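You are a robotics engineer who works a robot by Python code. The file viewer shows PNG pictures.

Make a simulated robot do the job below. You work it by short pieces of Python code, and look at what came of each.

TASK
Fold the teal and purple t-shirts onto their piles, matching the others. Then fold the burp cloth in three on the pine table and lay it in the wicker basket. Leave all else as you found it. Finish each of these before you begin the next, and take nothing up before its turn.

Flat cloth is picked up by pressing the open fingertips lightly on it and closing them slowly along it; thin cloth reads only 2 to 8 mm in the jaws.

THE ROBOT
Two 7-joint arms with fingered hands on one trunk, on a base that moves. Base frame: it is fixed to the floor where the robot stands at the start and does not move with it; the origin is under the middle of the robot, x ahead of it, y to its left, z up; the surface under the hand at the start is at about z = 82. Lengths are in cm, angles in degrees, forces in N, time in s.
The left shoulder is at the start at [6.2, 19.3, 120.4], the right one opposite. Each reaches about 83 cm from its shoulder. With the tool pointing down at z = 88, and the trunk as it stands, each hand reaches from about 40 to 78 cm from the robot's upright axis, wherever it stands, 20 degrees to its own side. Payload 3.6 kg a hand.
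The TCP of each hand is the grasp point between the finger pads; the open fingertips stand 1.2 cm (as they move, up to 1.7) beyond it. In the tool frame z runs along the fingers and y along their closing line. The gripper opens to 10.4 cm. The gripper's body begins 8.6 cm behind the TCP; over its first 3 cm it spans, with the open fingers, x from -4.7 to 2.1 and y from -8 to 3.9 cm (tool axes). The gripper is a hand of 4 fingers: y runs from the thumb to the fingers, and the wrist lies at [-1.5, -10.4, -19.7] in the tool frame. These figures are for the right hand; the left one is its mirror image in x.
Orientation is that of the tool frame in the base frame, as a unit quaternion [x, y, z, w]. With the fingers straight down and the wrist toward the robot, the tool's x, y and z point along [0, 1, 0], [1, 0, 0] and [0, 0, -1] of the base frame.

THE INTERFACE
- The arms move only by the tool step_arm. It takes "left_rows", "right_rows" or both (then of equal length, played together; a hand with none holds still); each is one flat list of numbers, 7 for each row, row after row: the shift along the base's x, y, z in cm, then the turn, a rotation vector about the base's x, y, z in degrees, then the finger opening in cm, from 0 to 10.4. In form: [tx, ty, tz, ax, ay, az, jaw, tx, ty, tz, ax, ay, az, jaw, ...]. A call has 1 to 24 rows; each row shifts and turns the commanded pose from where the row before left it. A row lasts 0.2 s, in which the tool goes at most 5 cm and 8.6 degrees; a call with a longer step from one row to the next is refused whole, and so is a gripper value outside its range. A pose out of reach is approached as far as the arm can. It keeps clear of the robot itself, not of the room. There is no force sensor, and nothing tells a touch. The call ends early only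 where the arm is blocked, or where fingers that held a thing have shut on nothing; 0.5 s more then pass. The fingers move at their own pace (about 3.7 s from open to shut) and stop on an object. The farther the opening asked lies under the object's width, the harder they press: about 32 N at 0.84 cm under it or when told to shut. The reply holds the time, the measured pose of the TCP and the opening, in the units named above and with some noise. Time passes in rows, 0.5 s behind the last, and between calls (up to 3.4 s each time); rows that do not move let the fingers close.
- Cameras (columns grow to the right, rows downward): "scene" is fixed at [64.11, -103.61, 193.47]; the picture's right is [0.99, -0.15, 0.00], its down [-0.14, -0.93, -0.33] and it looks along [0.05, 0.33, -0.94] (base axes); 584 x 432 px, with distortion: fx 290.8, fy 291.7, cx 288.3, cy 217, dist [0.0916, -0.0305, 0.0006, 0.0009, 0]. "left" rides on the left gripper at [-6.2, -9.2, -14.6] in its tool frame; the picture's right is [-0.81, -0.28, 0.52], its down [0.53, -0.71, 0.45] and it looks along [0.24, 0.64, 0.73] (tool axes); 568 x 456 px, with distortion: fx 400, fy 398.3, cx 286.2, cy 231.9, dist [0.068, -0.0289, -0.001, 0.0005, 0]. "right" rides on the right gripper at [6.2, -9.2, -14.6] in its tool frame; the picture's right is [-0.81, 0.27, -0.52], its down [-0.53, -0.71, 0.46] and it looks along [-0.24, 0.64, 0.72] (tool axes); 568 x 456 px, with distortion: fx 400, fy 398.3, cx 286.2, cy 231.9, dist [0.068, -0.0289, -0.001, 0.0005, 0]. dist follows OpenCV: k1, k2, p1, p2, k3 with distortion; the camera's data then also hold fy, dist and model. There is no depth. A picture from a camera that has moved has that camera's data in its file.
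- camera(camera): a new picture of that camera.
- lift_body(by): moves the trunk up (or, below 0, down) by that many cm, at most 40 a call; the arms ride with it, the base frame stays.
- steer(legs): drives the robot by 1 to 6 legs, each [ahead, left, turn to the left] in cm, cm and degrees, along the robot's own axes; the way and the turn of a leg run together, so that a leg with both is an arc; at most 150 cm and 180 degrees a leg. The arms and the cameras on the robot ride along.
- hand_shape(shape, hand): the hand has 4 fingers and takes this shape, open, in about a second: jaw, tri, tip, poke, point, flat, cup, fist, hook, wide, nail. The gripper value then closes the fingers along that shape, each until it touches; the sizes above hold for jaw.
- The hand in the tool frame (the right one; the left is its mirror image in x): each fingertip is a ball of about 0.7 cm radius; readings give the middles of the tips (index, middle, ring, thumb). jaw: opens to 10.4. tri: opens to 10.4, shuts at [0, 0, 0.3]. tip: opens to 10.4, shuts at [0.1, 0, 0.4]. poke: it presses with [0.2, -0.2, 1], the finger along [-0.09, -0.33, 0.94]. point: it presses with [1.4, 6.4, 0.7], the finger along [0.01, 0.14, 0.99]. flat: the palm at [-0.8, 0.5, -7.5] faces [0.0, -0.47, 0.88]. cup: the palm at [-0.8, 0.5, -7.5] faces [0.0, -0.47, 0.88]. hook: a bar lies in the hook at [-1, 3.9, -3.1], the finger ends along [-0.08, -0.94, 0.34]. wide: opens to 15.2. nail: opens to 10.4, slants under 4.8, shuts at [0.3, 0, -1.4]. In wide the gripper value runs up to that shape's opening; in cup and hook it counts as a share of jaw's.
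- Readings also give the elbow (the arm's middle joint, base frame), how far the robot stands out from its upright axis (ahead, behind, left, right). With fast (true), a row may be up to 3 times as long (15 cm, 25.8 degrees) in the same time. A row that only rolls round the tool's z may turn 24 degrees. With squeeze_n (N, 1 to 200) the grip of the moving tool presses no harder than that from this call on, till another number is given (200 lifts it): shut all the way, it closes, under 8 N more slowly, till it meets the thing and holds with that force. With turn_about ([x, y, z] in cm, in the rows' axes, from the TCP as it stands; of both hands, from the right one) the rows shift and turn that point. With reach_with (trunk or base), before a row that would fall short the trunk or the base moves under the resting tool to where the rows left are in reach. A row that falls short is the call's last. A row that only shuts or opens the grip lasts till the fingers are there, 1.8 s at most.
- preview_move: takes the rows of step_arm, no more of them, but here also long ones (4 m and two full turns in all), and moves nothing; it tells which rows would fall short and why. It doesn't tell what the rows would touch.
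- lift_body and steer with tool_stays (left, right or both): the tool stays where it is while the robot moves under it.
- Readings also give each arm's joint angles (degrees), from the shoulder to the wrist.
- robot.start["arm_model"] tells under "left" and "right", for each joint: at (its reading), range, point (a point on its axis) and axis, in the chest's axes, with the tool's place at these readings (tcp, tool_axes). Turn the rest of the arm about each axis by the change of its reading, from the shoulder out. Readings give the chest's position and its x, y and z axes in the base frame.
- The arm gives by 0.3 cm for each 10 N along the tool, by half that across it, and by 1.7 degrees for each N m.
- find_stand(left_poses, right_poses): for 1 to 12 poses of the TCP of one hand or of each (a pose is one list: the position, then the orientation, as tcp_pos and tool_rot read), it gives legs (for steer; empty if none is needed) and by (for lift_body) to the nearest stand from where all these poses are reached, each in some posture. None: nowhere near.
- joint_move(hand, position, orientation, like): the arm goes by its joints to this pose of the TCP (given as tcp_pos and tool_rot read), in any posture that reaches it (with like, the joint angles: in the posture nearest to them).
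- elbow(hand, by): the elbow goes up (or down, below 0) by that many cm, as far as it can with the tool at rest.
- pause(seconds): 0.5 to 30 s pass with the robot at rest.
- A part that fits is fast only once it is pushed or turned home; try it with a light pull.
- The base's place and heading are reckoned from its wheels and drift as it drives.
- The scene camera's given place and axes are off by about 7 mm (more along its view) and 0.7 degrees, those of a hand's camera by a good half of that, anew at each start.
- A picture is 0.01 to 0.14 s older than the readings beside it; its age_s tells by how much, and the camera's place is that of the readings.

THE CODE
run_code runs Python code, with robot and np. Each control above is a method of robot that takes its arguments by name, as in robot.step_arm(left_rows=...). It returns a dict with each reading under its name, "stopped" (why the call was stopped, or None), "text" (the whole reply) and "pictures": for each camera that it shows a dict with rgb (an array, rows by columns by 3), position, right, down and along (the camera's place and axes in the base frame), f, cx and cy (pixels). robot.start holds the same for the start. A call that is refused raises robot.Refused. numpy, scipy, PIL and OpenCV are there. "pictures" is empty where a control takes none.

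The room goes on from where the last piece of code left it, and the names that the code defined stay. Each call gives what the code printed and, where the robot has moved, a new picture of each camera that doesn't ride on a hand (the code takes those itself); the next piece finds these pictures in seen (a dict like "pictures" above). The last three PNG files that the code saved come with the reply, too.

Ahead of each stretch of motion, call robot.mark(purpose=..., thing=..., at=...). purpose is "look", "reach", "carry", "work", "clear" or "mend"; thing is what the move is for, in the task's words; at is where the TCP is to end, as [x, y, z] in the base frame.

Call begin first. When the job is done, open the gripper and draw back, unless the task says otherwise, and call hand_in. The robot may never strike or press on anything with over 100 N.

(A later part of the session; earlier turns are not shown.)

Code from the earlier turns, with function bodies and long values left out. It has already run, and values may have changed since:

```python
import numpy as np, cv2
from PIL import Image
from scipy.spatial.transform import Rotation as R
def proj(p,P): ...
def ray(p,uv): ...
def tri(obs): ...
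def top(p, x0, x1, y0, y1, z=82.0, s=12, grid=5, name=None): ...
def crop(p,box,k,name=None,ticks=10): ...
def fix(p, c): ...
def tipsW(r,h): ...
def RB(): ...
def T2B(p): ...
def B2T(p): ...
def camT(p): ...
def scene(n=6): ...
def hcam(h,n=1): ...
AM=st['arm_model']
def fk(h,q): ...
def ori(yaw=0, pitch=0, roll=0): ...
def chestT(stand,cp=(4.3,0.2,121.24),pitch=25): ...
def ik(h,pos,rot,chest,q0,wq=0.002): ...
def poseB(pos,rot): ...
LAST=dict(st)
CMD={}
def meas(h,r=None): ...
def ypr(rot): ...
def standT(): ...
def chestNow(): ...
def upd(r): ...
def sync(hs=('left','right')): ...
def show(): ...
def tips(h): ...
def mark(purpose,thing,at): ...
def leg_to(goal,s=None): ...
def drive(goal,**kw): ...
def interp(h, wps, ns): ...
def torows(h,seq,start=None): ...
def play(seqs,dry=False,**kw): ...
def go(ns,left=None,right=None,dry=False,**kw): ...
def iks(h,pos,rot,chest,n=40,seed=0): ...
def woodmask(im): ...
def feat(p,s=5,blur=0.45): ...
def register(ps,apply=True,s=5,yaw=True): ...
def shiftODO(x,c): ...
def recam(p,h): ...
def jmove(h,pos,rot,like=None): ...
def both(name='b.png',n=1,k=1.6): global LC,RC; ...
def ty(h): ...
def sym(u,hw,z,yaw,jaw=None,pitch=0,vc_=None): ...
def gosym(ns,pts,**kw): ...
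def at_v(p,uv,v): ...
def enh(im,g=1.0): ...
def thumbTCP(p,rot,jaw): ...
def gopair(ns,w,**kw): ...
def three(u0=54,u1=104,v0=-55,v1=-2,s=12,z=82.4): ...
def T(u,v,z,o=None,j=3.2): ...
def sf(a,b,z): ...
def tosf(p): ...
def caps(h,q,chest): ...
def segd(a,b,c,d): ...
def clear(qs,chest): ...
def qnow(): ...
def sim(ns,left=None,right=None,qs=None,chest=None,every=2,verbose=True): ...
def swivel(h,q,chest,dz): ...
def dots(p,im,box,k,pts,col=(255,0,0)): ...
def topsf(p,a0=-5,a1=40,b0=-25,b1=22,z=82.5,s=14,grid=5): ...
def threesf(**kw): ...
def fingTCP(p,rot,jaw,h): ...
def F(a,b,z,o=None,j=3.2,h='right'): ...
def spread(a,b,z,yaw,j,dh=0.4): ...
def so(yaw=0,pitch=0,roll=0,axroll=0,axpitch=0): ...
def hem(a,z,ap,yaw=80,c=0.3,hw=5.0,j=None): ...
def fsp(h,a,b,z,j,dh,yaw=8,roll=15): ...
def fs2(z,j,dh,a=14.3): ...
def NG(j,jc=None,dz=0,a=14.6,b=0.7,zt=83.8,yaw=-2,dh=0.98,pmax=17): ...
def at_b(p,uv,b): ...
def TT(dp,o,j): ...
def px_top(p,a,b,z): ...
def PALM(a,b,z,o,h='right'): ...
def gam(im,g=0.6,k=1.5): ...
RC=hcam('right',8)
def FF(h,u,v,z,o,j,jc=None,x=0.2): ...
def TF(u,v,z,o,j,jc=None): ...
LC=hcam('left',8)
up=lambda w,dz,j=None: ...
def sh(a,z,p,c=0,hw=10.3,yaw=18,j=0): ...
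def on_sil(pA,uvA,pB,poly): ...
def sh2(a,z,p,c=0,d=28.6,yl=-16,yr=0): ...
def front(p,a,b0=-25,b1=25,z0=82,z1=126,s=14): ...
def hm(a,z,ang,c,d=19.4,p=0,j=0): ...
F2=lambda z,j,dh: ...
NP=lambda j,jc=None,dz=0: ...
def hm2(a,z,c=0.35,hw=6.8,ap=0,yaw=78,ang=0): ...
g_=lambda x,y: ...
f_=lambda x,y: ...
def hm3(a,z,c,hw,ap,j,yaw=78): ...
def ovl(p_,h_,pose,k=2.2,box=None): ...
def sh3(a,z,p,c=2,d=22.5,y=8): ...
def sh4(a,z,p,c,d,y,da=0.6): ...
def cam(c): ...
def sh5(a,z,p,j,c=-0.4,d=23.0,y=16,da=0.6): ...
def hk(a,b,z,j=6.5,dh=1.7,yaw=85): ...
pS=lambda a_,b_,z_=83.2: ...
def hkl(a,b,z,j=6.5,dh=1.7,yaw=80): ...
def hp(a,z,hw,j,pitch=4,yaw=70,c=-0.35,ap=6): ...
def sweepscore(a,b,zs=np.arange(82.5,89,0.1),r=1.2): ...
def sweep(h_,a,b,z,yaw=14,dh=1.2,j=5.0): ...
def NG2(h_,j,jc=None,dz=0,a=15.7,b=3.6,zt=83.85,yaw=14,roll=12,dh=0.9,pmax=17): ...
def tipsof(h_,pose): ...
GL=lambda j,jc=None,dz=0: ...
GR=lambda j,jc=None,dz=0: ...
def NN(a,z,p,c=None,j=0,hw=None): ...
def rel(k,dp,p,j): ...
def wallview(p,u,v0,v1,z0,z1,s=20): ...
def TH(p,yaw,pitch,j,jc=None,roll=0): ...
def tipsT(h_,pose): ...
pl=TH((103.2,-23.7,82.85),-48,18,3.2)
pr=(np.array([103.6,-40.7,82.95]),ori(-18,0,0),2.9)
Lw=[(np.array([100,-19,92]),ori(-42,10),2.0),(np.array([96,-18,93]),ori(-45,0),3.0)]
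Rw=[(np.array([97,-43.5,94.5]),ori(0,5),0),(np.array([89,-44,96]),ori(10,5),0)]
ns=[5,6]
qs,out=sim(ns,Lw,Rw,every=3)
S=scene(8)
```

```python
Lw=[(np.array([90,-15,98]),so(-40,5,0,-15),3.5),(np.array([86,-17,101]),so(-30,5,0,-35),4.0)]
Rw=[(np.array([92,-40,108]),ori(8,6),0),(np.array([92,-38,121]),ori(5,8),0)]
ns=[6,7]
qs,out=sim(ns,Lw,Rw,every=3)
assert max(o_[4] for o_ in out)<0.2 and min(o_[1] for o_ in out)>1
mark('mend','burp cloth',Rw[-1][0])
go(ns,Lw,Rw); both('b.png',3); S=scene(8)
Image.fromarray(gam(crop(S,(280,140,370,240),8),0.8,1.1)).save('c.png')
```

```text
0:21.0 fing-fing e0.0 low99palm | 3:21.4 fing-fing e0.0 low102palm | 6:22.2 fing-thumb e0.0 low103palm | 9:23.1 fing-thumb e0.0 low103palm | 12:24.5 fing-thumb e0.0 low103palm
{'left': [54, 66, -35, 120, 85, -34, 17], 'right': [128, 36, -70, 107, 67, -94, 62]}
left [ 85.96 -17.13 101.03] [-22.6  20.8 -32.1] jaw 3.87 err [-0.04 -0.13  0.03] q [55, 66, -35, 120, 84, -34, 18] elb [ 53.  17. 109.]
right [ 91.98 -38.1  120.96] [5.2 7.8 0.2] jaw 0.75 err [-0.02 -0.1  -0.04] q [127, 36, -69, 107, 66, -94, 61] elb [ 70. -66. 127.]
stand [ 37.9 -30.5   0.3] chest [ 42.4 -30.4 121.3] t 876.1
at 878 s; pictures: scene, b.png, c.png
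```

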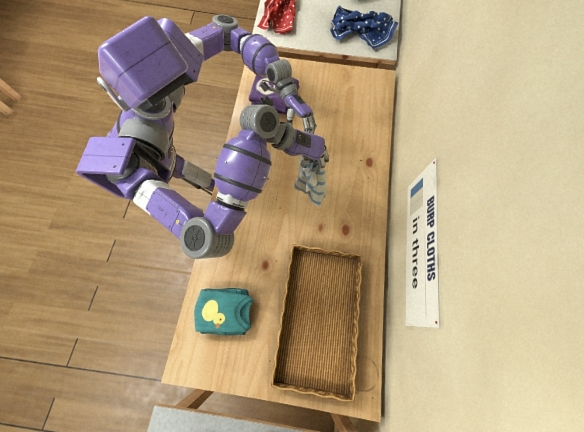

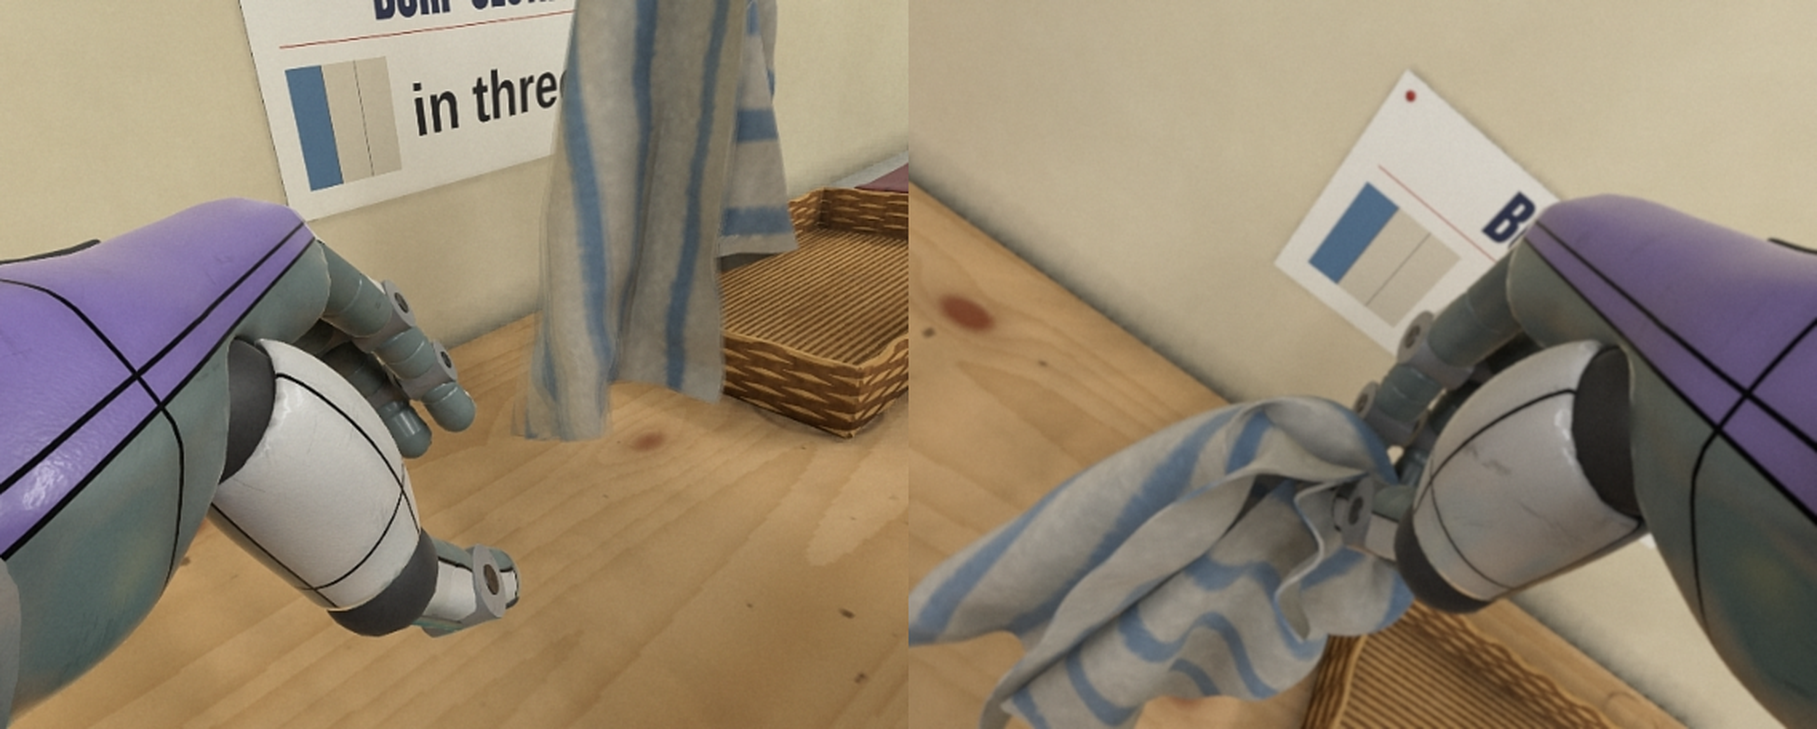

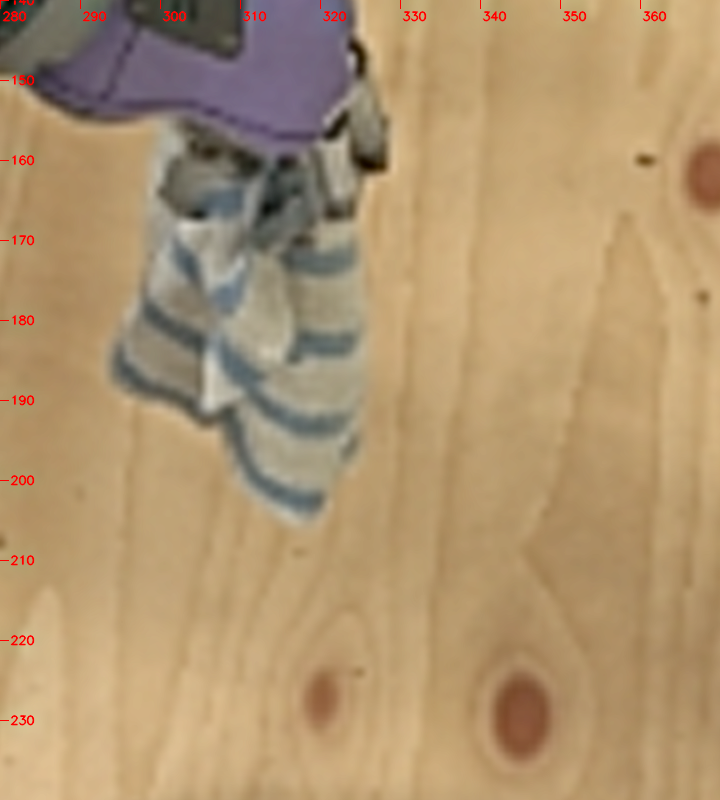

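```python
both('b.png',4); S=scene(8)
Image.fromarray(np.hstack([gam(crop(LC,(300,0,520,300),3),0.8,1.1),gam(crop(RC,(0,230,340,456),3.983),0.8,1.1)[:900]])).save('a.png')
Image.fromarray(gam(crop(S,(280,140,350,220),10),0.8,1.1)).save('c.png')
```

```text
at 878 s; pictures: b.png, c.png
```

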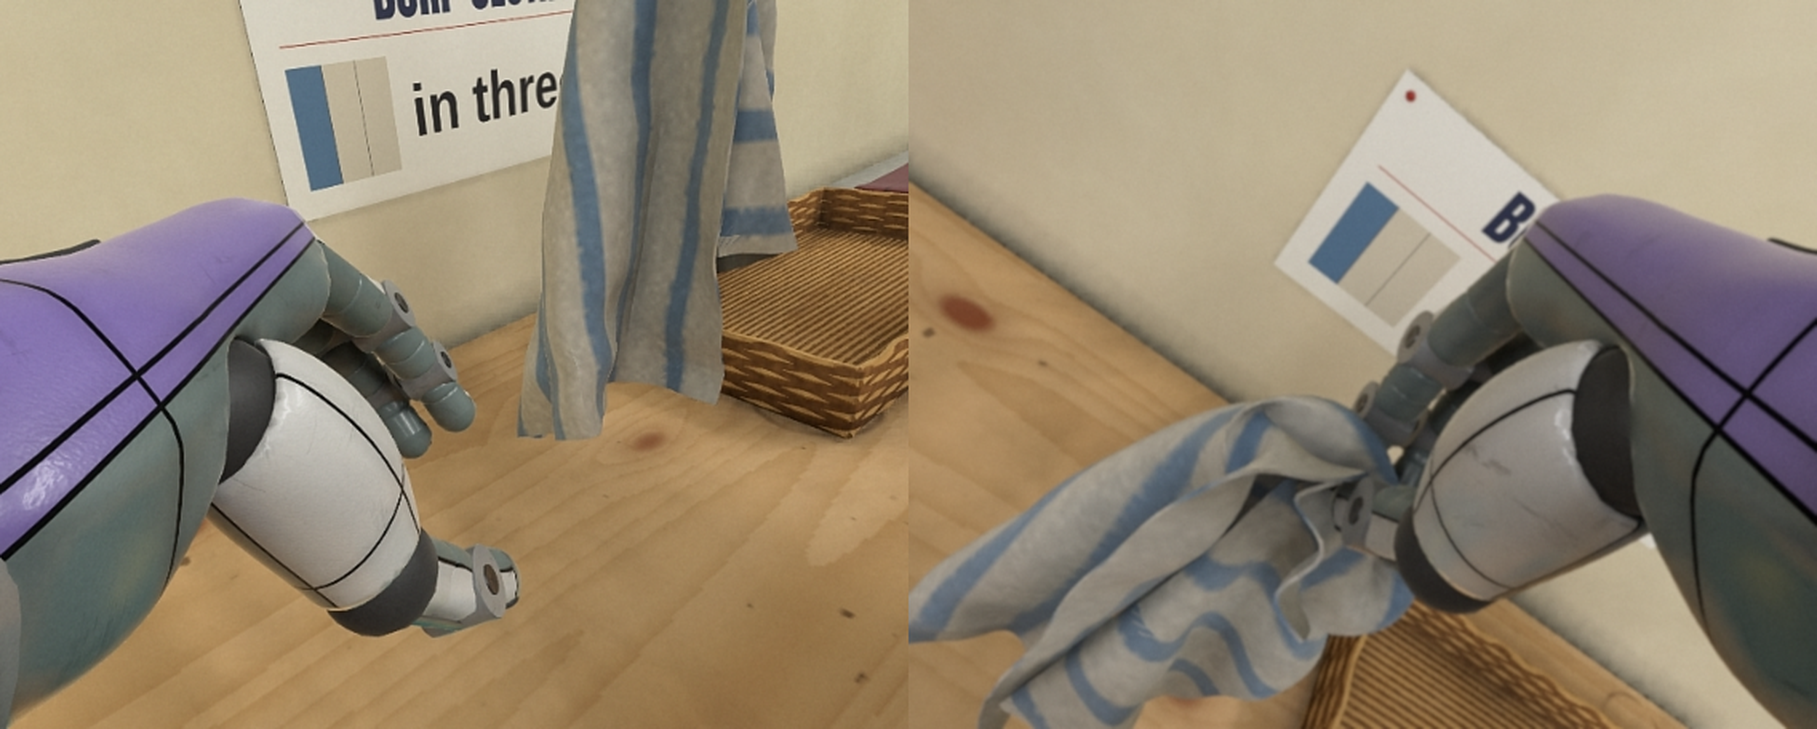

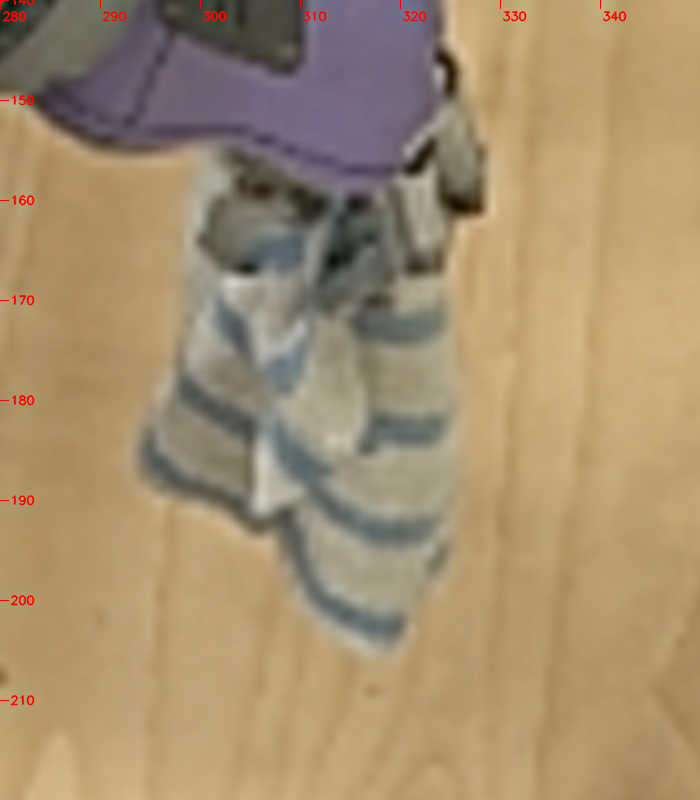

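```python
im=cv2.resize(gam(RC['rgb'],0.8,1.1),None,fx=3.5,fy=3.5,interpolation=cv2.INTER_CUBIC)
cols=[(255,0,0),(0,200,0),(255,255,0),(255,0,255),(0,255,255),(255,128,0)]
pts=[(721,402),(720,300),(724,200),(737,80),(612,380),(602,436)]
for p_,c_ in zip(pts,cols):
    v=ray(LC,g_(*p_))[0]; ts=np.arange(22,48,1.0); X=LC['position']+v*ts[:,None]
    for t_,q_ in zip(ts,proj(RC,X)):
        cv2.circle(im,(int(q_[0]*3.5),int(q_[1]*3.5)),2 if t_%5 else 4,c_,-1)
        if t_%5==0: cv2.putText(im,str(int(t_)),(int(q_[0]*3.5)+4,int(q_[1]*3.5)-4),0,.5,c_,1)
    print(p_,[(t_,np.round(LC['position']+v*t_,1).tolist()) for t_ in(30,34,38)])
Image.fromarray(im[800:,:1200]).save('a.png'); print(LC['position'],RC['position'])
```

```text
(721, 402) [(30, [86.7, -31.5, 97.1]), (34, [88.5, -34.5, 95.1]), (38, [90.2, -37.5, 93.0])]
(720, 300) [(30, [88.1, -33.0, 101.0]), (34, [90.0, -36.2, 99.5]), (38, [91.9, -39.3, 98.0])]
(724, 200) [(30, [89.0, -34.0, 105.0]), (34, [91.0, -37.3, 104.0]), (38, [93.0, -40.6, 103.0])]
(737, 80) [(30, [89.4, -34.7, 109.4]), (34, [91.5, -38.1, 109.0]), (38, [93.6, -41.5, 108.6])]
(612, 380) [(30, [90.7, -29.2, 97.7]), (34, [92.9, -31.9, 95.8]), (38, [95.2, -34.5, 93.8])]
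(602, 436) [(30, [90.1, -27.9, 95.6]), (34, [92.3, -30.4, 93.3]), (38, [94.5, -32.9, 91.1])]
[ 73.74901262  -9.28028374 112.47014564] [ 80.56434239 -32.81768863 134.06985853]
at 878 s; pictures: a.png
```

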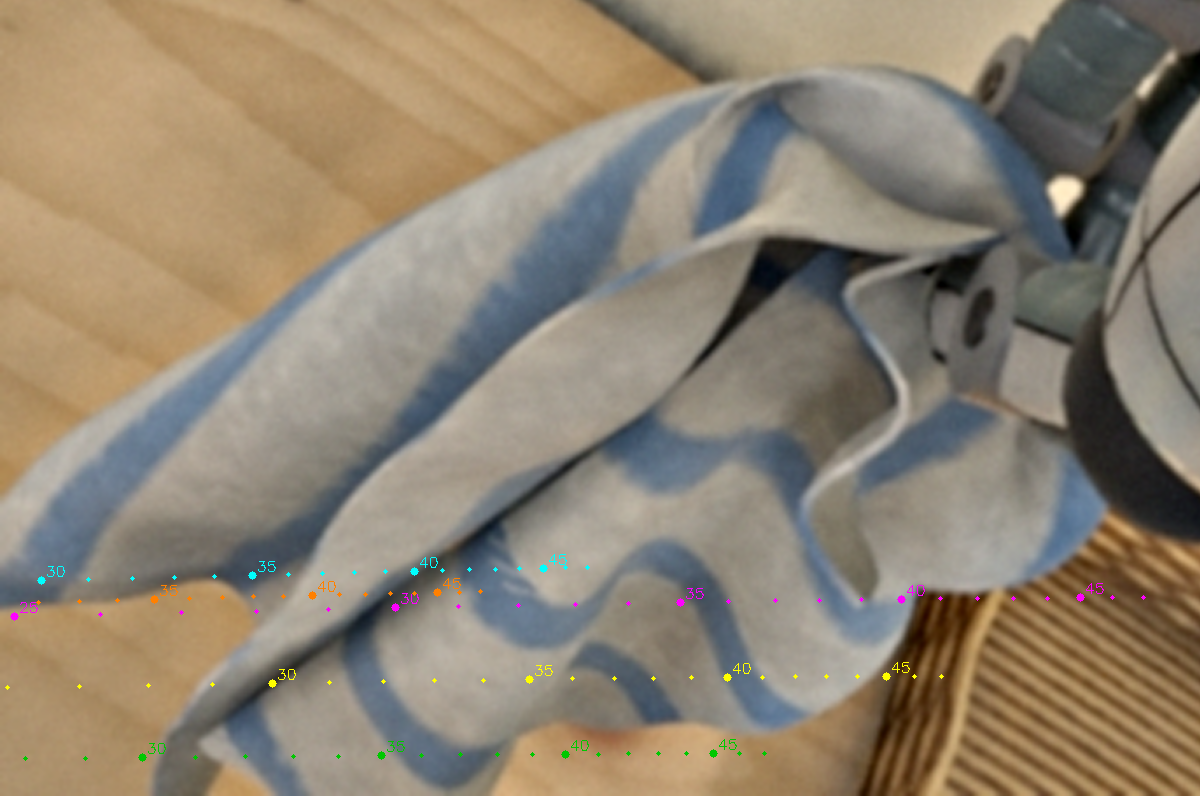

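```python
import linecache
S=scene(4); both('b.png',4); show()
Image.fromarray(S['rgb']).resize((1168,864),Image.LANCZOS).save('s.png')
```

```text
left [ 85.96 -17.13 101.03] [-22.6  20.8 -32.1] jaw 3.87 err [-0.04 -0.13  0.03] q [55, 66, -35, 120, 84, -34, 18] elb [ 53.  17. 109.]
right [ 91.98 -38.1  120.96] [5.2 7.8 0.2] jaw 0.75 err [-0.02 -0.1  -0.04] q [127, 36, -69, 107, 66, -94, 61] elb [ 70. -66. 127.]
stand [ 37.9 -30.5   0.3] chest [ 42.4 -30.4 121.3] t 876.1
at 878 s; pictures: b.png, s.png
```

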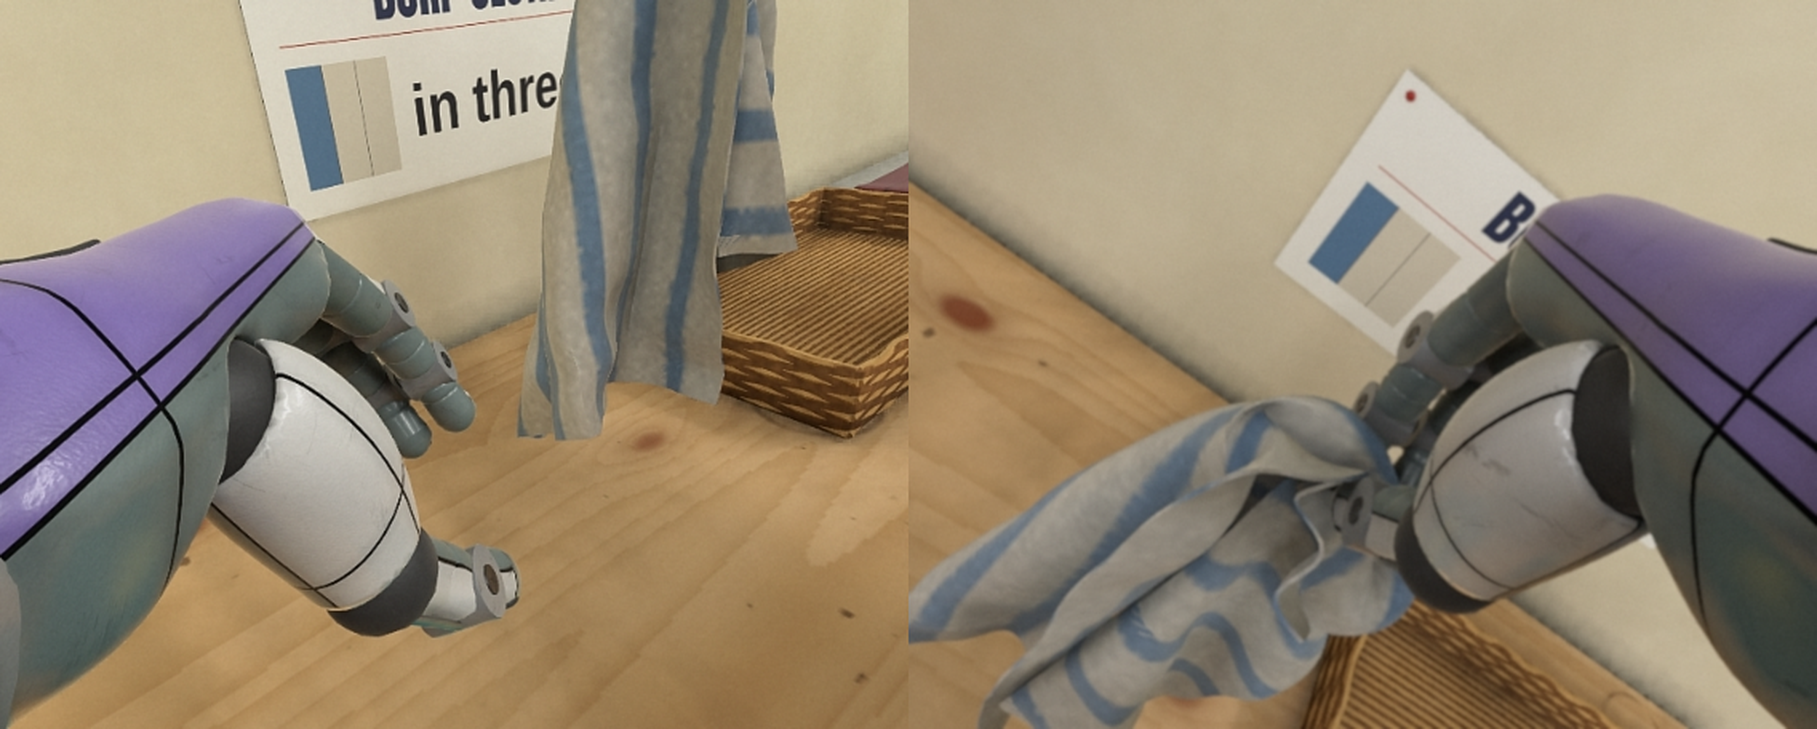

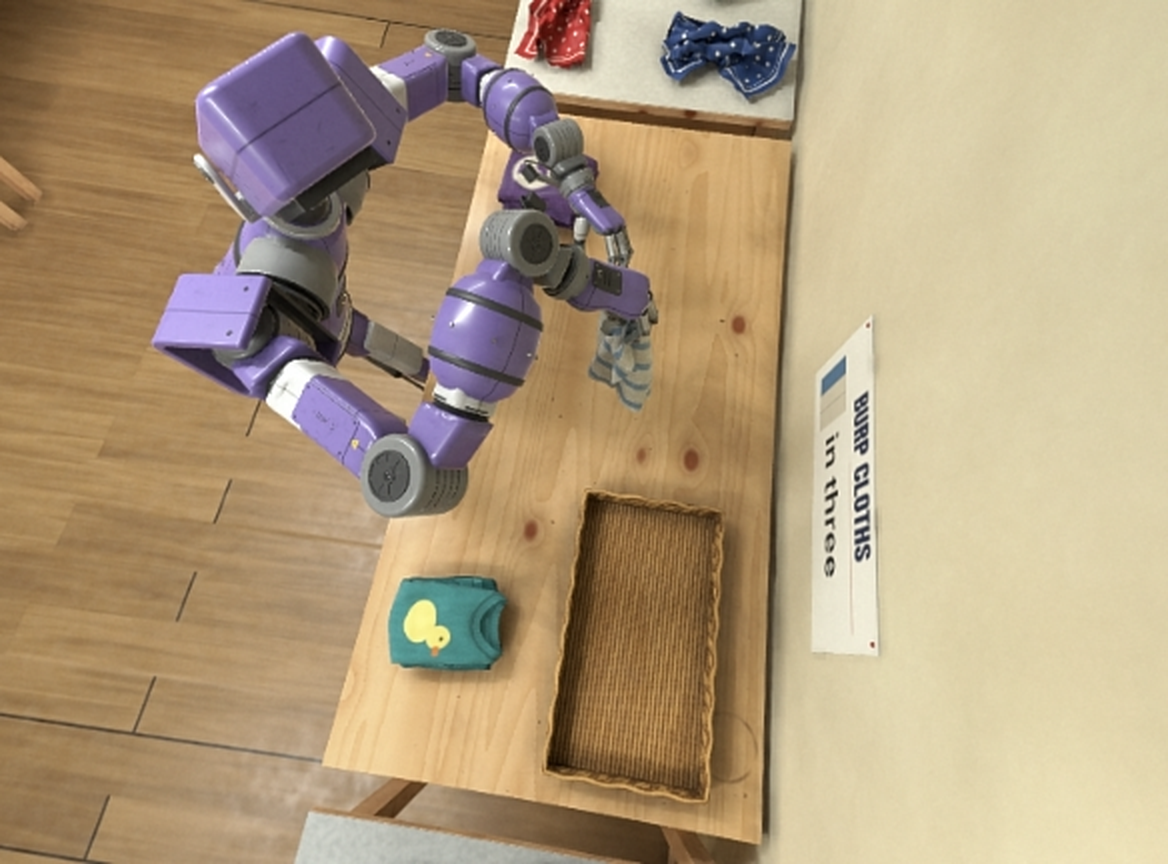

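```python
a=crop(dict(LC,rgb=gam(LC['rgb'],0.7,1.0)),(300,0,520,300),3.2)
b=crop(dict(RC,rgb=gam(RC['rgb'],0.7,1.0)),(0,220,340,456),3.2)
c=crop(S,(275,130,345,215),11)
Image.fromarray(a).save('a.png');Image.fromarray(b).save('b.png');Image.fromarray(c).save('c.png')
print(LC['position'],RC['position'],S['position'])
for P in [(88.3,-33,109.6),(88.2,-33.1,101),(87.3,-32.5,96.5)]:
    print(P,[np.round(proj(p_,P)[0]) for p_ in (LC,RC,S)])
```

```text
[ 73.74901262  -9.28028374 112.47014564] [ 80.56434239 -32.81768863 134.06985853] [ 91.42211575 -80.55984407 193.65997186]
(88.3, -33, 109.6) [array([461.,  50.]), array([ 73., 404.]), array([299., 163.])]
(88.2, -33.1, 101) [array([450., 187.]), array([ 43., 445.]), array([297., 176.])]
(87.3, -32.5, 96.5) [array([451., 251.]), array([ 14., 468.]), array([295., 180.])]
at 878 s; pictures: a.png, b.png, c.png
```

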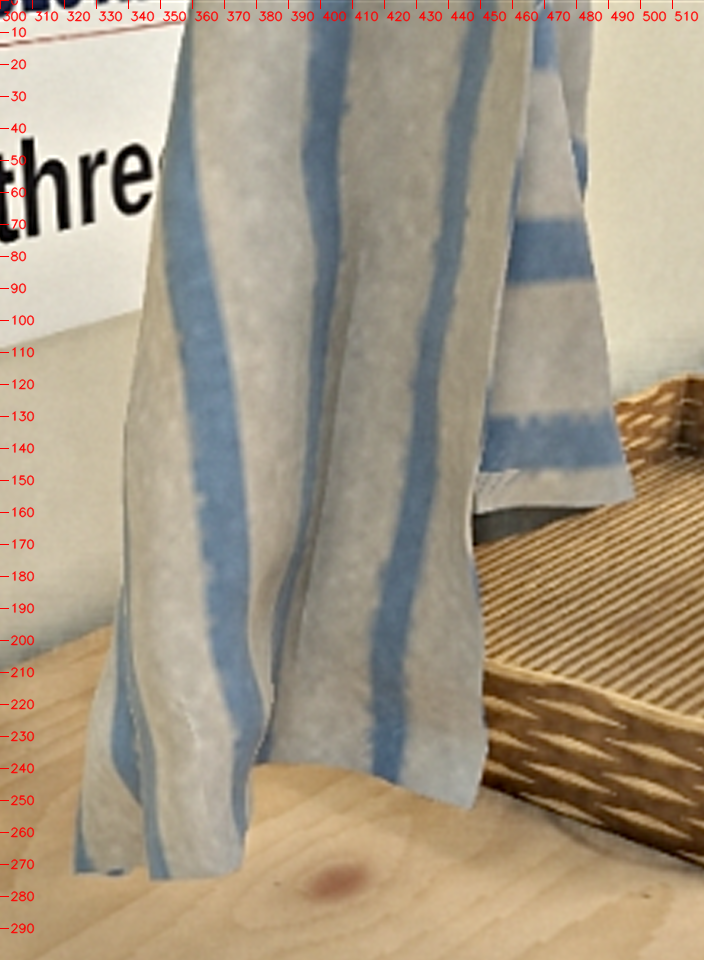

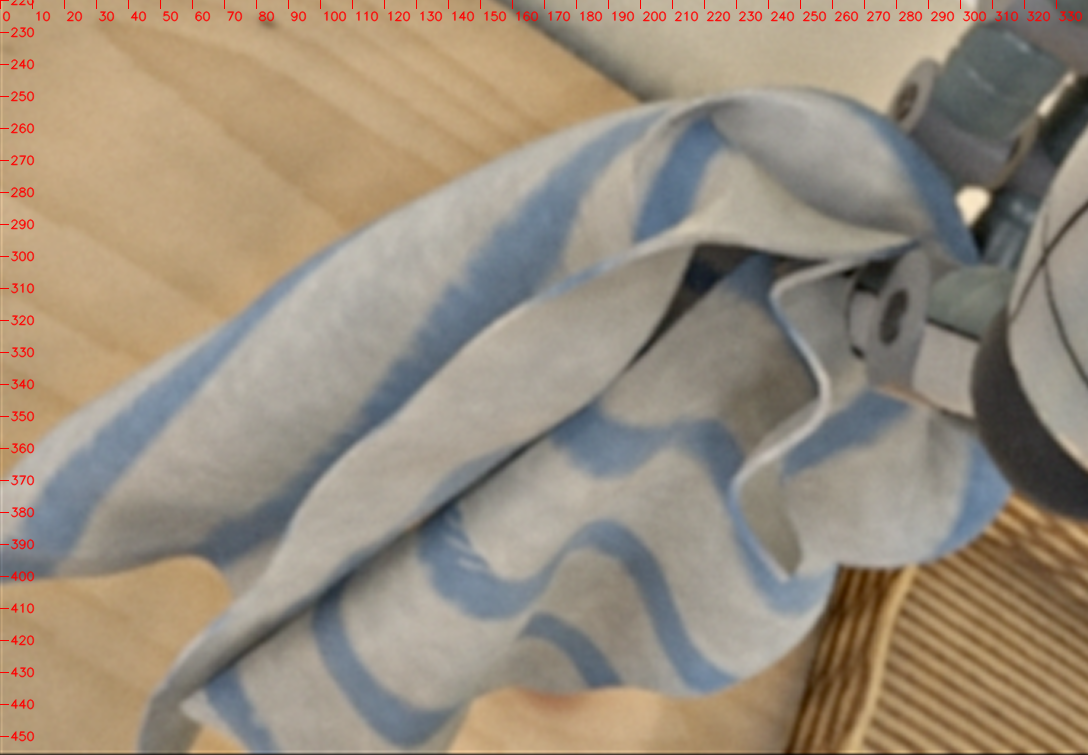

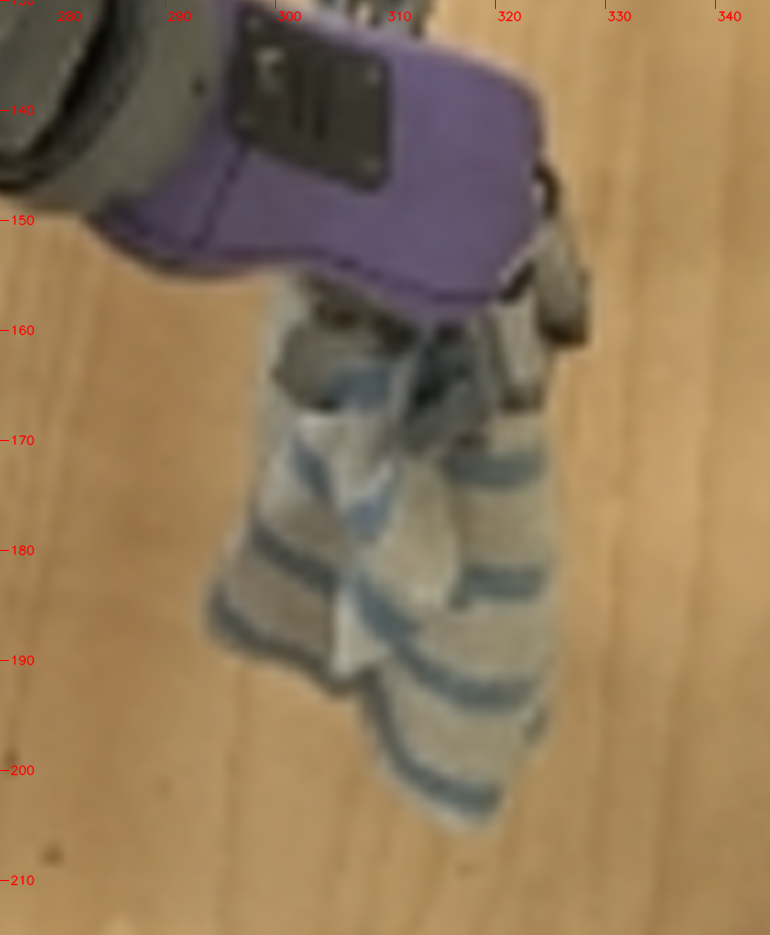

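```python
print(tri([(LC,(497,155)),(S,(294,187)),(RC,(57,440))]))
print(tri([(LC,(497,155)),(S,(294,187))]))
q0=qnow(); ch=chestNow()
for (u,v,z,psi,pit) in [(92,-38,116,-20,5),(92,-38,116,-35,5),(90,-40,116,-35,5),(90,-40,116,-50,5),(88,-42,116,-50,5),(92,-34,116,-20,5),(92,-30,116,-10,5),(92,-24,116,5,5)]:
    Rz=R.from_euler('z',psi-5,degrees=True)
    g=np.array([u,v,z])+Rz.apply([-4.7+1.8,5.5,-24.5+1.8])
    qr,er,_=ik('right',(u,v,z),ori(psi,pit),ch,q0['right'])
    for dphi in (-5,-25):
        phi=psi-5+dphi
        ql,el,elb=ik('left',g,ori(phi+90,0,-62),ch,q0['left'])
        c=clear(dict(left=ql,right=qr),ch)
        print((u,v,z,psi),'R',np.round(qr).astype(int).tolist(),round(er,2),'| phi',phi,'L',np.round(ql).astype(int).tolist(),round(el,2),np.round(elb),round(c[0],1),c[1:])
print(AM['left']['range'],AM['right']['range'])
```

```text
(array([ 87.7414965 , -35.90756345, 101.89231371]), [array([-16.1,   9.5]), array([ 1. , -5.3]), array([22.5, 30.2])])
(array([ 87.73742424, -37.99466788, 101.99148094]), [array([0.4, 0.1]), array([ 0.1, -0. ])])
(92, -38, 116, -20) R [125, 29, -76, 105, 60, -108, 87] 0.0 | phi -30 L [38, 3, -46, 111, 136, 77, -55] 0.0 [ 53. -12.  90.] 12.7 ('cam', 'thumb')
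(92, -38, 116, -20) R [125, 29, -76, 105, 60, -108, 87] 0.0 | phi -50 L [21, -19, -14, 117, -14, -48, 65] 0.0 [ 45. -22.  91.] 14.2 ('cam', 'thumb')
(92, -38, 116, -35) R [129, 24, -81, 100, 63, -115, 100] 0.0 | phi -45 L [22, -23, -14, 113, -23, -46, 70] 0.0 [ 46. -24.  92.] 12.7 ('cam', 'thumb')
(92, -38, 116, -35) R [129, 24, -81, 100, 63, -115, 100] 0.0 | phi -65 L [33, 2, -19, 112, 10, -51, 67] 0.0 [ 51. -11.  90.] 14.2 ('cam', 'thumb')
(90, -40, 116, -35) R [131, 28, -82, 106, 66, -115, 103] 0.0 | phi -45 L [19, -23, -19, 114, -28, -46, 75] 0.0 [ 44. -24.  92.] 12.7 ('cam', 'thumb')
(90, -40, 116, -35) R [131, 28, -82, 106, 66, -115, 103] 0.0 | phi -65 L [29, -2, -20, 115, 6, -52, 67] 0.0 [ 49. -13.  90.] 14.2 ('cam', 'thumb')
(90, -40, 116, -50) R [139, 23, -94, 99, 77, -115, 117] 0.0 | phi -60 L [29, -8, -19, 112, -3, -51, 68] 0.0 [ 49. -17.  90.] 12.7 ('cam', 'thumb')
(90, -40, 116, -50) R [139, 23, -94, 99, 77, -115, 117] 0.0 | phi -80 L [42, 14, -28, 106, 31, -46, 64] 0.0 [56. -5. 92.] 14.2 ('cam', 'thumb')
(88, -42, 116, -50) R [141, 28, -95, 106, 79, -115, 120] 0.0 | phi -60 L [25, -12, -20, 114, -7, -50, 66] 0.0 [ 47. -19.  90.] 12.7 ('cam', 'thumb')
(88, -42, 116, -50) R [141, 28, -95, 106, 79, -115, 120] 0.0 | phi -80 L [39, 11, -28, 109, 26, -48, 64] 0.0 [54. -6. 91.] 14.2 ('cam', 'thumb')
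(92, -34, 116, -20) R [125, 22, -77, 101, 60, -109, 89] 0.0 | phi -30 L [28, -2, -32, 116, -43, -66, 112] 0.0 [ 48. -14.  90.] 12.7 ('cam', 'thumb')
(92, -34, 116, -20) R [125, 22, -77, 101, 60, -109, 89] 0.0 | phi -50 L [22, -12, -11, 120, -7, -51, 66] 0.0 [ 45. -18.  90.] 14.2 ('cam', 'thumb')
(92, -30, 116, -10) R [125, 19, -76, 100, 60, -104, 83] 0.0 | phi -20 L [32, 6, -39, 117, -47, -80, 125] 0.0 [ 50. -10.  90.] 12.7 ('cam', 'thumb')
(92, -30, 116, -10) R [125, 19, -76, 100, 60, -104, 83] 0.0 | phi -40 L [16, -23, -5, 124, -14, -47, 61] 0.0 [ 43. -24.  92.] 14.2 ('cam', 'thumb')
(92, -24, 116, 5) R [125, 13, -76, 95, 60, -95, 72] 0.0 | phi -5 L [24, -6, -28, 117, 118, 77, -57] 0.0 [ 46. -16.  90.] 12.7 ('cam', 'thumb')
(92, -24, 116, 5) R [125, 13, -76, 95, 60, -95, 72] 0.0 | phi -25 L [37, 29, -45, 127, 148, 83, -44] 0.0 [52.  2. 93.] 14.2 ('cam', 'thumb')
[[-66.0, 170.0], [-23.0, 147.0], [-147.0, 147.0], [2.0, 144.0], [-164.0, 164.0], [-115.0, 115.0], [-172.0, 172.0]] [[-66.0, 170.0], [-23.0, 147.0], [-147.0, 147.0], [2.0, 144.0], [-164.0, 164.0], [-115.0, 115.0], [-172.0, 172.0]]
at 878 s; pictures: none, as the robot has not moved
```

```python
for (u,v,z,psi,pit) in [(93,-36,122,-25,14),(95,-32,122,-25,14)]:
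    Rz=R.from_euler('z',psi-5,degrees=True)
    g=np.array([u,v,z])+Rz.apply([-4.7+1.8,5.5,-24.5+1.8])
    for phi,rl,pt in [(-35,-45,0),(-45,-45,0),(-55,-45,0),(-45,-50,-15),(-55,-50,-15),(-45,-40,0)]:
        o=ori(phi+90,pt,rl); hd=np.array([np.cos(np.radians(phi)),np.sin(np.radians(phi)),0])
        print((u,v,z,psi),phi,rl,pt,np.round(g,1))
        qs,out=sim([10,5],left=[(g-hd*8+[0,0,1],o,4.5),(g,o,4.5)],right=[((u,v,z),ori(psi,pit),0),((u,v,z),ori(psi,pit),0)],every=3,verbose=False)
        print('   ',min(x[1] for x in out),max(x[4] for x in out),min(x[5] for x in out),{h:np.round(q).astype(int).tolist() for h,q in qs.items()}, np.round(ik('left',g,o,ch,qs['left'])[2]))
print(CMD['right'][2],CMD['left'][2])
```

```text
(93, -36, 122, -25) -35 -45 0 [ 93.2 -29.8  99.3]
    8.1 0.0 86.3 {'left': [52, -1, -38, 116, -25, -98, 98], 'right': [132, 21, -77, 100, 56, -114, 89]} [ 60. -13.  94.]
(93, -36, 122, -25) -45 -45 0 [ 93.2 -29.8  99.3]
    8.8 0.0 87.6 {'left': [53, 7, -38, 118, -12, -93, 96], 'right': [132, 21, -77, 100, 56, -114, 89]} [61. -9. 94.]
(93, -36, 122, -25) -55 -45 0 [ 93.2 -29.8  99.3]
    9.5 0.0 89.4 {'left': [56, 14, -38, 120, 1, -87, 94], 'right': [132, 21, -77, 100, 56, -114, 89]} [62. -5. 95.]
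(93, -36, 122, -25) -45 -50 -15 [ 93.2 -29.8  99.3]
    7.8 0.0 88.9 {'left': [56, 12, -35, 118, 5, -93, 109], 'right': [132, 21, -77, 100, 56, -114, 89]} [62. -6. 95.]
(93, -36, 122, -25) -55 -50 -15 [ 93.2 -29.8  99.3]
    8.6 0.0 91.6 {'left': [60, 20, -37, 117, 18, -85, 106], 'right': [132, 21, -77, 100, 56, -114, 89]} [63. -2. 97.]
(93, -36, 122, -25) -45 -40 0 [ 93.2 -29.8  99.3]
    7.6 0.0 89.2 {'left': [59, 8, -41, 117, -9, -99, 97], 'right': [132, 21, -77, 100, 56, -114, 89]} [63. -8. 96.]
(95, -32, 122, -25) -35 -45 0 [ 95.2 -25.8  99.3]
    8.1 0.0 87.1 {'left': [53, 5, -34, 116, -19, -95, 98], 'right': [132, 13, -78, 90, 54, -112, 88]} [ 61. -10.  94.]
(95, -32, 122, -25) -45 -45 0 [ 95.2 -25.8  99.3]
    8.8 0.0 88.7 {'left': [54, 13, -34, 118, -6, -90, 96], 'right': [132, 13, -78, 90, 54, -112, 88]} [61. -6. 95.]
(95, -32, 122, -25) -55 -45 0 [ 95.2 -25.8  99.3]
    9.5 0.0 90.9 {'left': [57, 21, -34, 118, 8, -83, 93], 'right': [132, 13, -78, 90, 54, -112, 88]} [62. -2. 96.]
(95, -32, 122, -25) -45 -50 -15 [ 95.2 -25.8  99.3]
    7.8 0.0 90.5 {'left': [57, 18, -32, 117, 12, -89, 108], 'right': [132, 13, -78, 90, 54, -112, 88]} [62. -3. 96.]
(95, -32, 122, -25) -55 -50 -15 [ 95.2 -25.8  99.3]
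    8.6 0.0 93.2 {'left': [61, 26, -35, 115, 25, -80, 104], 'right': [132, 13, -78, 90, 54, -112, 88]} [63.  1. 99.]
(95, -32, 122, -25) -45 -40 0 [ 95.2 -25.8  99.3]
    7.6 0.0 90.3 {'left': [60, 14, -37, 116, -2, -96, 96], 'right': [132, 13, -78, 90, 54, -112, 88]} [63. -5. 97.]
0.0 4.0
at 878 s; pictures: none, as the robot has not moved
```

```python
LC0=LC
g=np.array([95.2,-25.8,99.3]); phi=-45; oG=ori(phi+90,-8,-48); hd=np.array([np.cos(np.radians(phi)),np.sin(np.radians(phi)),0])
Lw=[(g-hd*8+[0,0,1],oG,4.6)]; Rw=[((95,-32,122),ori(-25,14),0)]
sim([12],left=Lw,right=Rw); go([12],left=Lw,right=Rw,dry=True)
mark('reach','burp cloth',g)
go([12],left=Lw,right=Rw)
S=scene(4); both('b.png',4)
Image.fromarray(crop(S,(265,100,365,215),8)).save('c.png')
```

```text
1:24.0 fing-thumb e0.0 low102upper | 3:22.9 cam-cam e0.0 low98upper | 5:20.2 cam-cam e0.0 low95upper | 7:17.8 cam-cam e0.0 low93upper | 9:15.9 cam-cam e0.0 low91upper | 11:13.2 cam-thumb e0.0 low90upper
{'left': [49, 27, -27, 133, 11, -93, 104], 'right': [132, 13, -78, 90, 54, -112, 88]}
left rows 12 max step 0.4 6.1
right rows 12 max step 0.57 2.5
every row is in reach
left fingertips at the last pose, as now bent (base frame): [[82.6, -45.0, 100.1], [81.9, -44.1, 98.8], [81.2, -43.0, 97.8], [77.5, -47.2, 100.5]]
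right fingertips at the last pose, as now bent (base frame): [[83.1, -59.0, 121.9], [81.9, -60.1, 121.8], [80.2, -61.1, 122.0], [81.6, -58.3, 121.9]]
left [ 89.51 -20.29 100.35] [ 45.2  -8.  -48. ] jaw 4.36 err [-0.03 -0.14  0.05] q [51, 30, -31, 133, 12, -93, 109] elb [59.  4. 97.]
right [ 95.05 -32.1  121.93] [-24.7  14.    0.1] jaw 0.75 err [ 0.05 -0.1  -0.07] q [139, 15, -88, 90, 62, -105, 92] elb [ 73. -54. 133.]
stand [ 37.9 -30.5   0.3] chest [ 42.4 -30.4 121.3] t 881.0
at 882 s; pictures: scene, b.png, c.png
```

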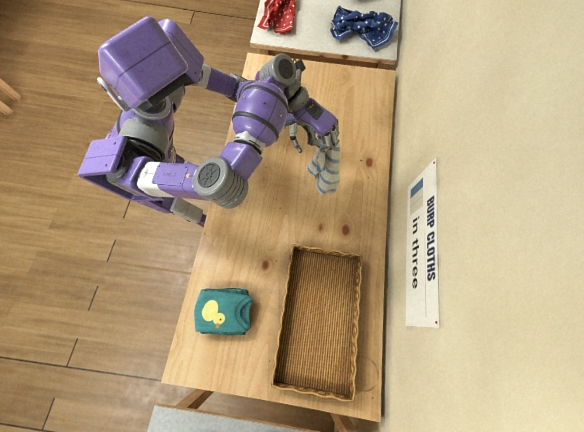

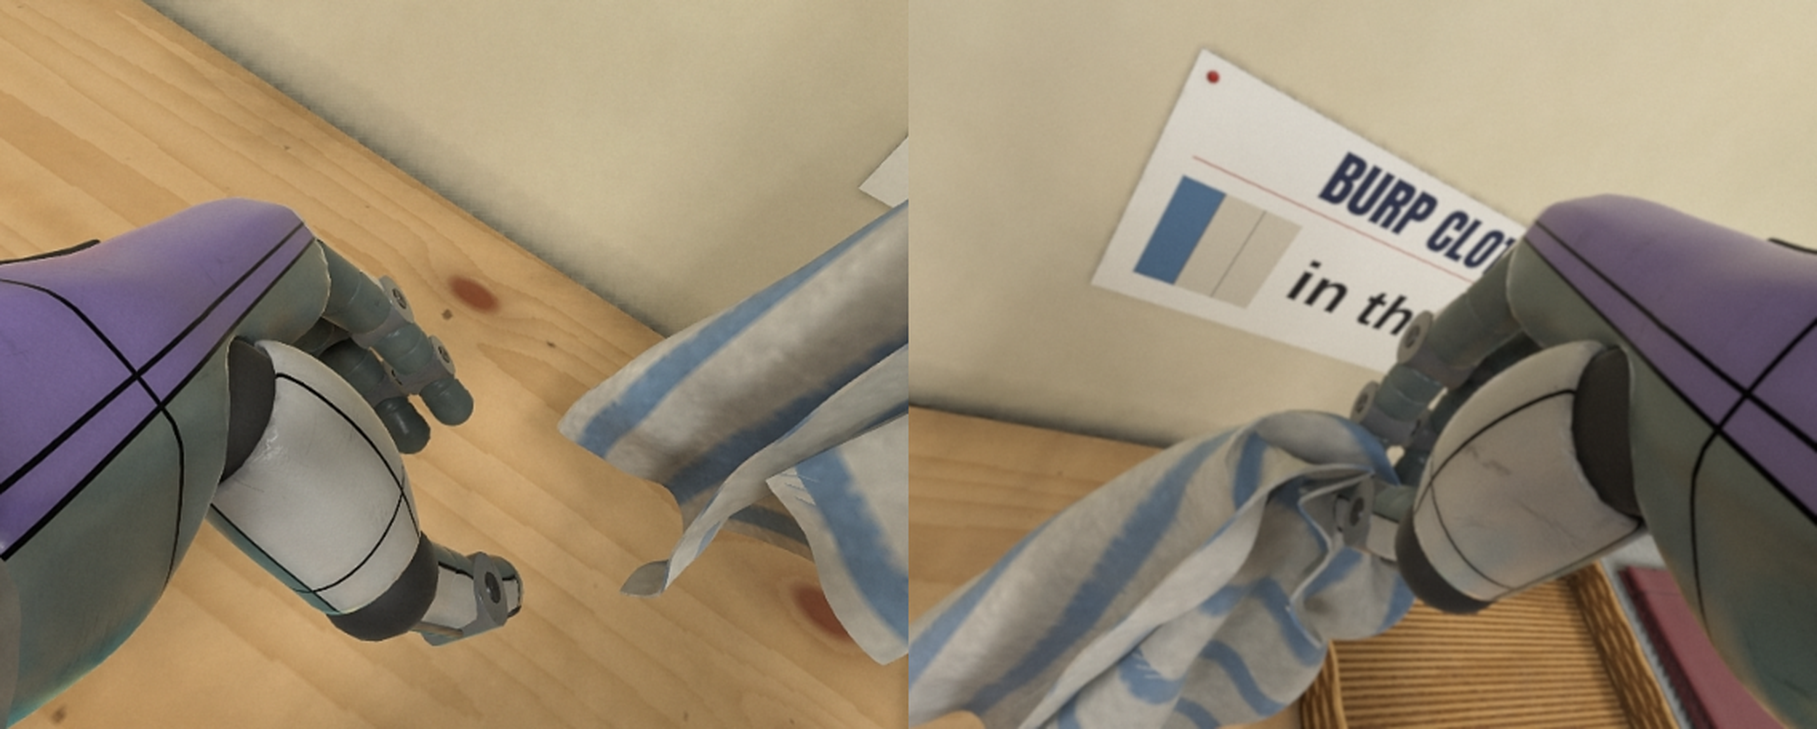

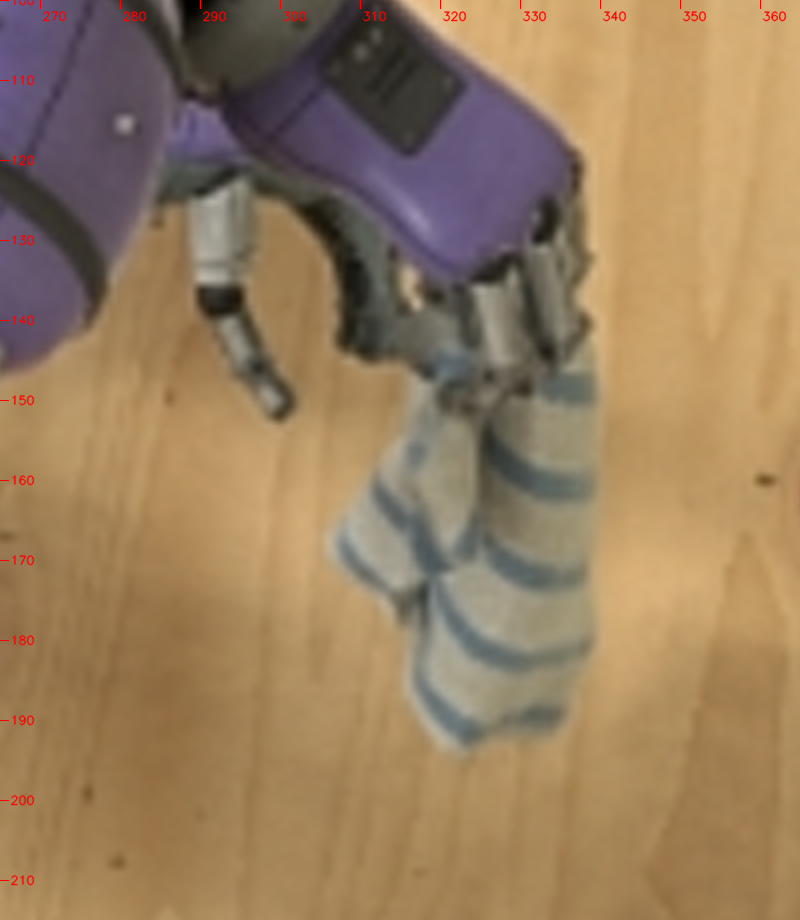

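```python
Rz=R.from_euler('z',-30,degrees=True)
L0=dict(LC0); L0['position']=np.array([95.05,-32.1,121.93])+Rz.apply(LC0['position']-np.array([91.98,-38.1,120.96]))
for k in('right','down','along'): L0[k]=Rz.apply(LC0[k])
print('corner',tri([(L0,(447,252)),(LC,(388,369))]))
print('kink',tri([(L0,(452,231)),(LC,(416,366))]))
print('valley',tri([(L0,(383,238)),(LC,(426,318))]))
print('ridge',tri([(L0,(360,275)),(LC,(352,270))]))
print('other',tri([(LC,(553,414)),(S,(306,167.5))]))
Image.fromarray(crop(dict(LC,rgb=gam(LC['rgb'],0.7,1.0)),(280,200,568,430),4.5)).save('a.png')
print(tips('left'))
```

```text
corner (array([ 93.66766118, -27.36163226,  95.45853836]), [array([4.9, 5.2]), array([ 7.4, -5.3])])
kink (array([ 93.60375585, -28.08700671,  97.10937463]), [array([3.2, 3.6]), array([ 5.4, -3.7])])
valley (array([ 98.81002176, -28.44942703,  95.44648788]), [array([4.3, 5.6]), array([ 7.3, -5.5])])
ridge (array([ 99.31628932, -22.78918041,  95.07784897]), [array([7. , 8.7]), array([ 9.3, -7.4])])
other (array([ 90.68581996, -30.72344103, 103.26273475]), [array([-0.9, -4.7]), array([-0.4,  0.2])])
[[ 92.06103911 -18.72339256 100.11649258]
 [ 91.12569904 -18.04267761  98.85718081]
 [ 90.23925446 -17.16913385  97.88304668]
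 [ 87.68272934 -22.54507462 100.54222705]]
at 882 s; pictures: a.png
```

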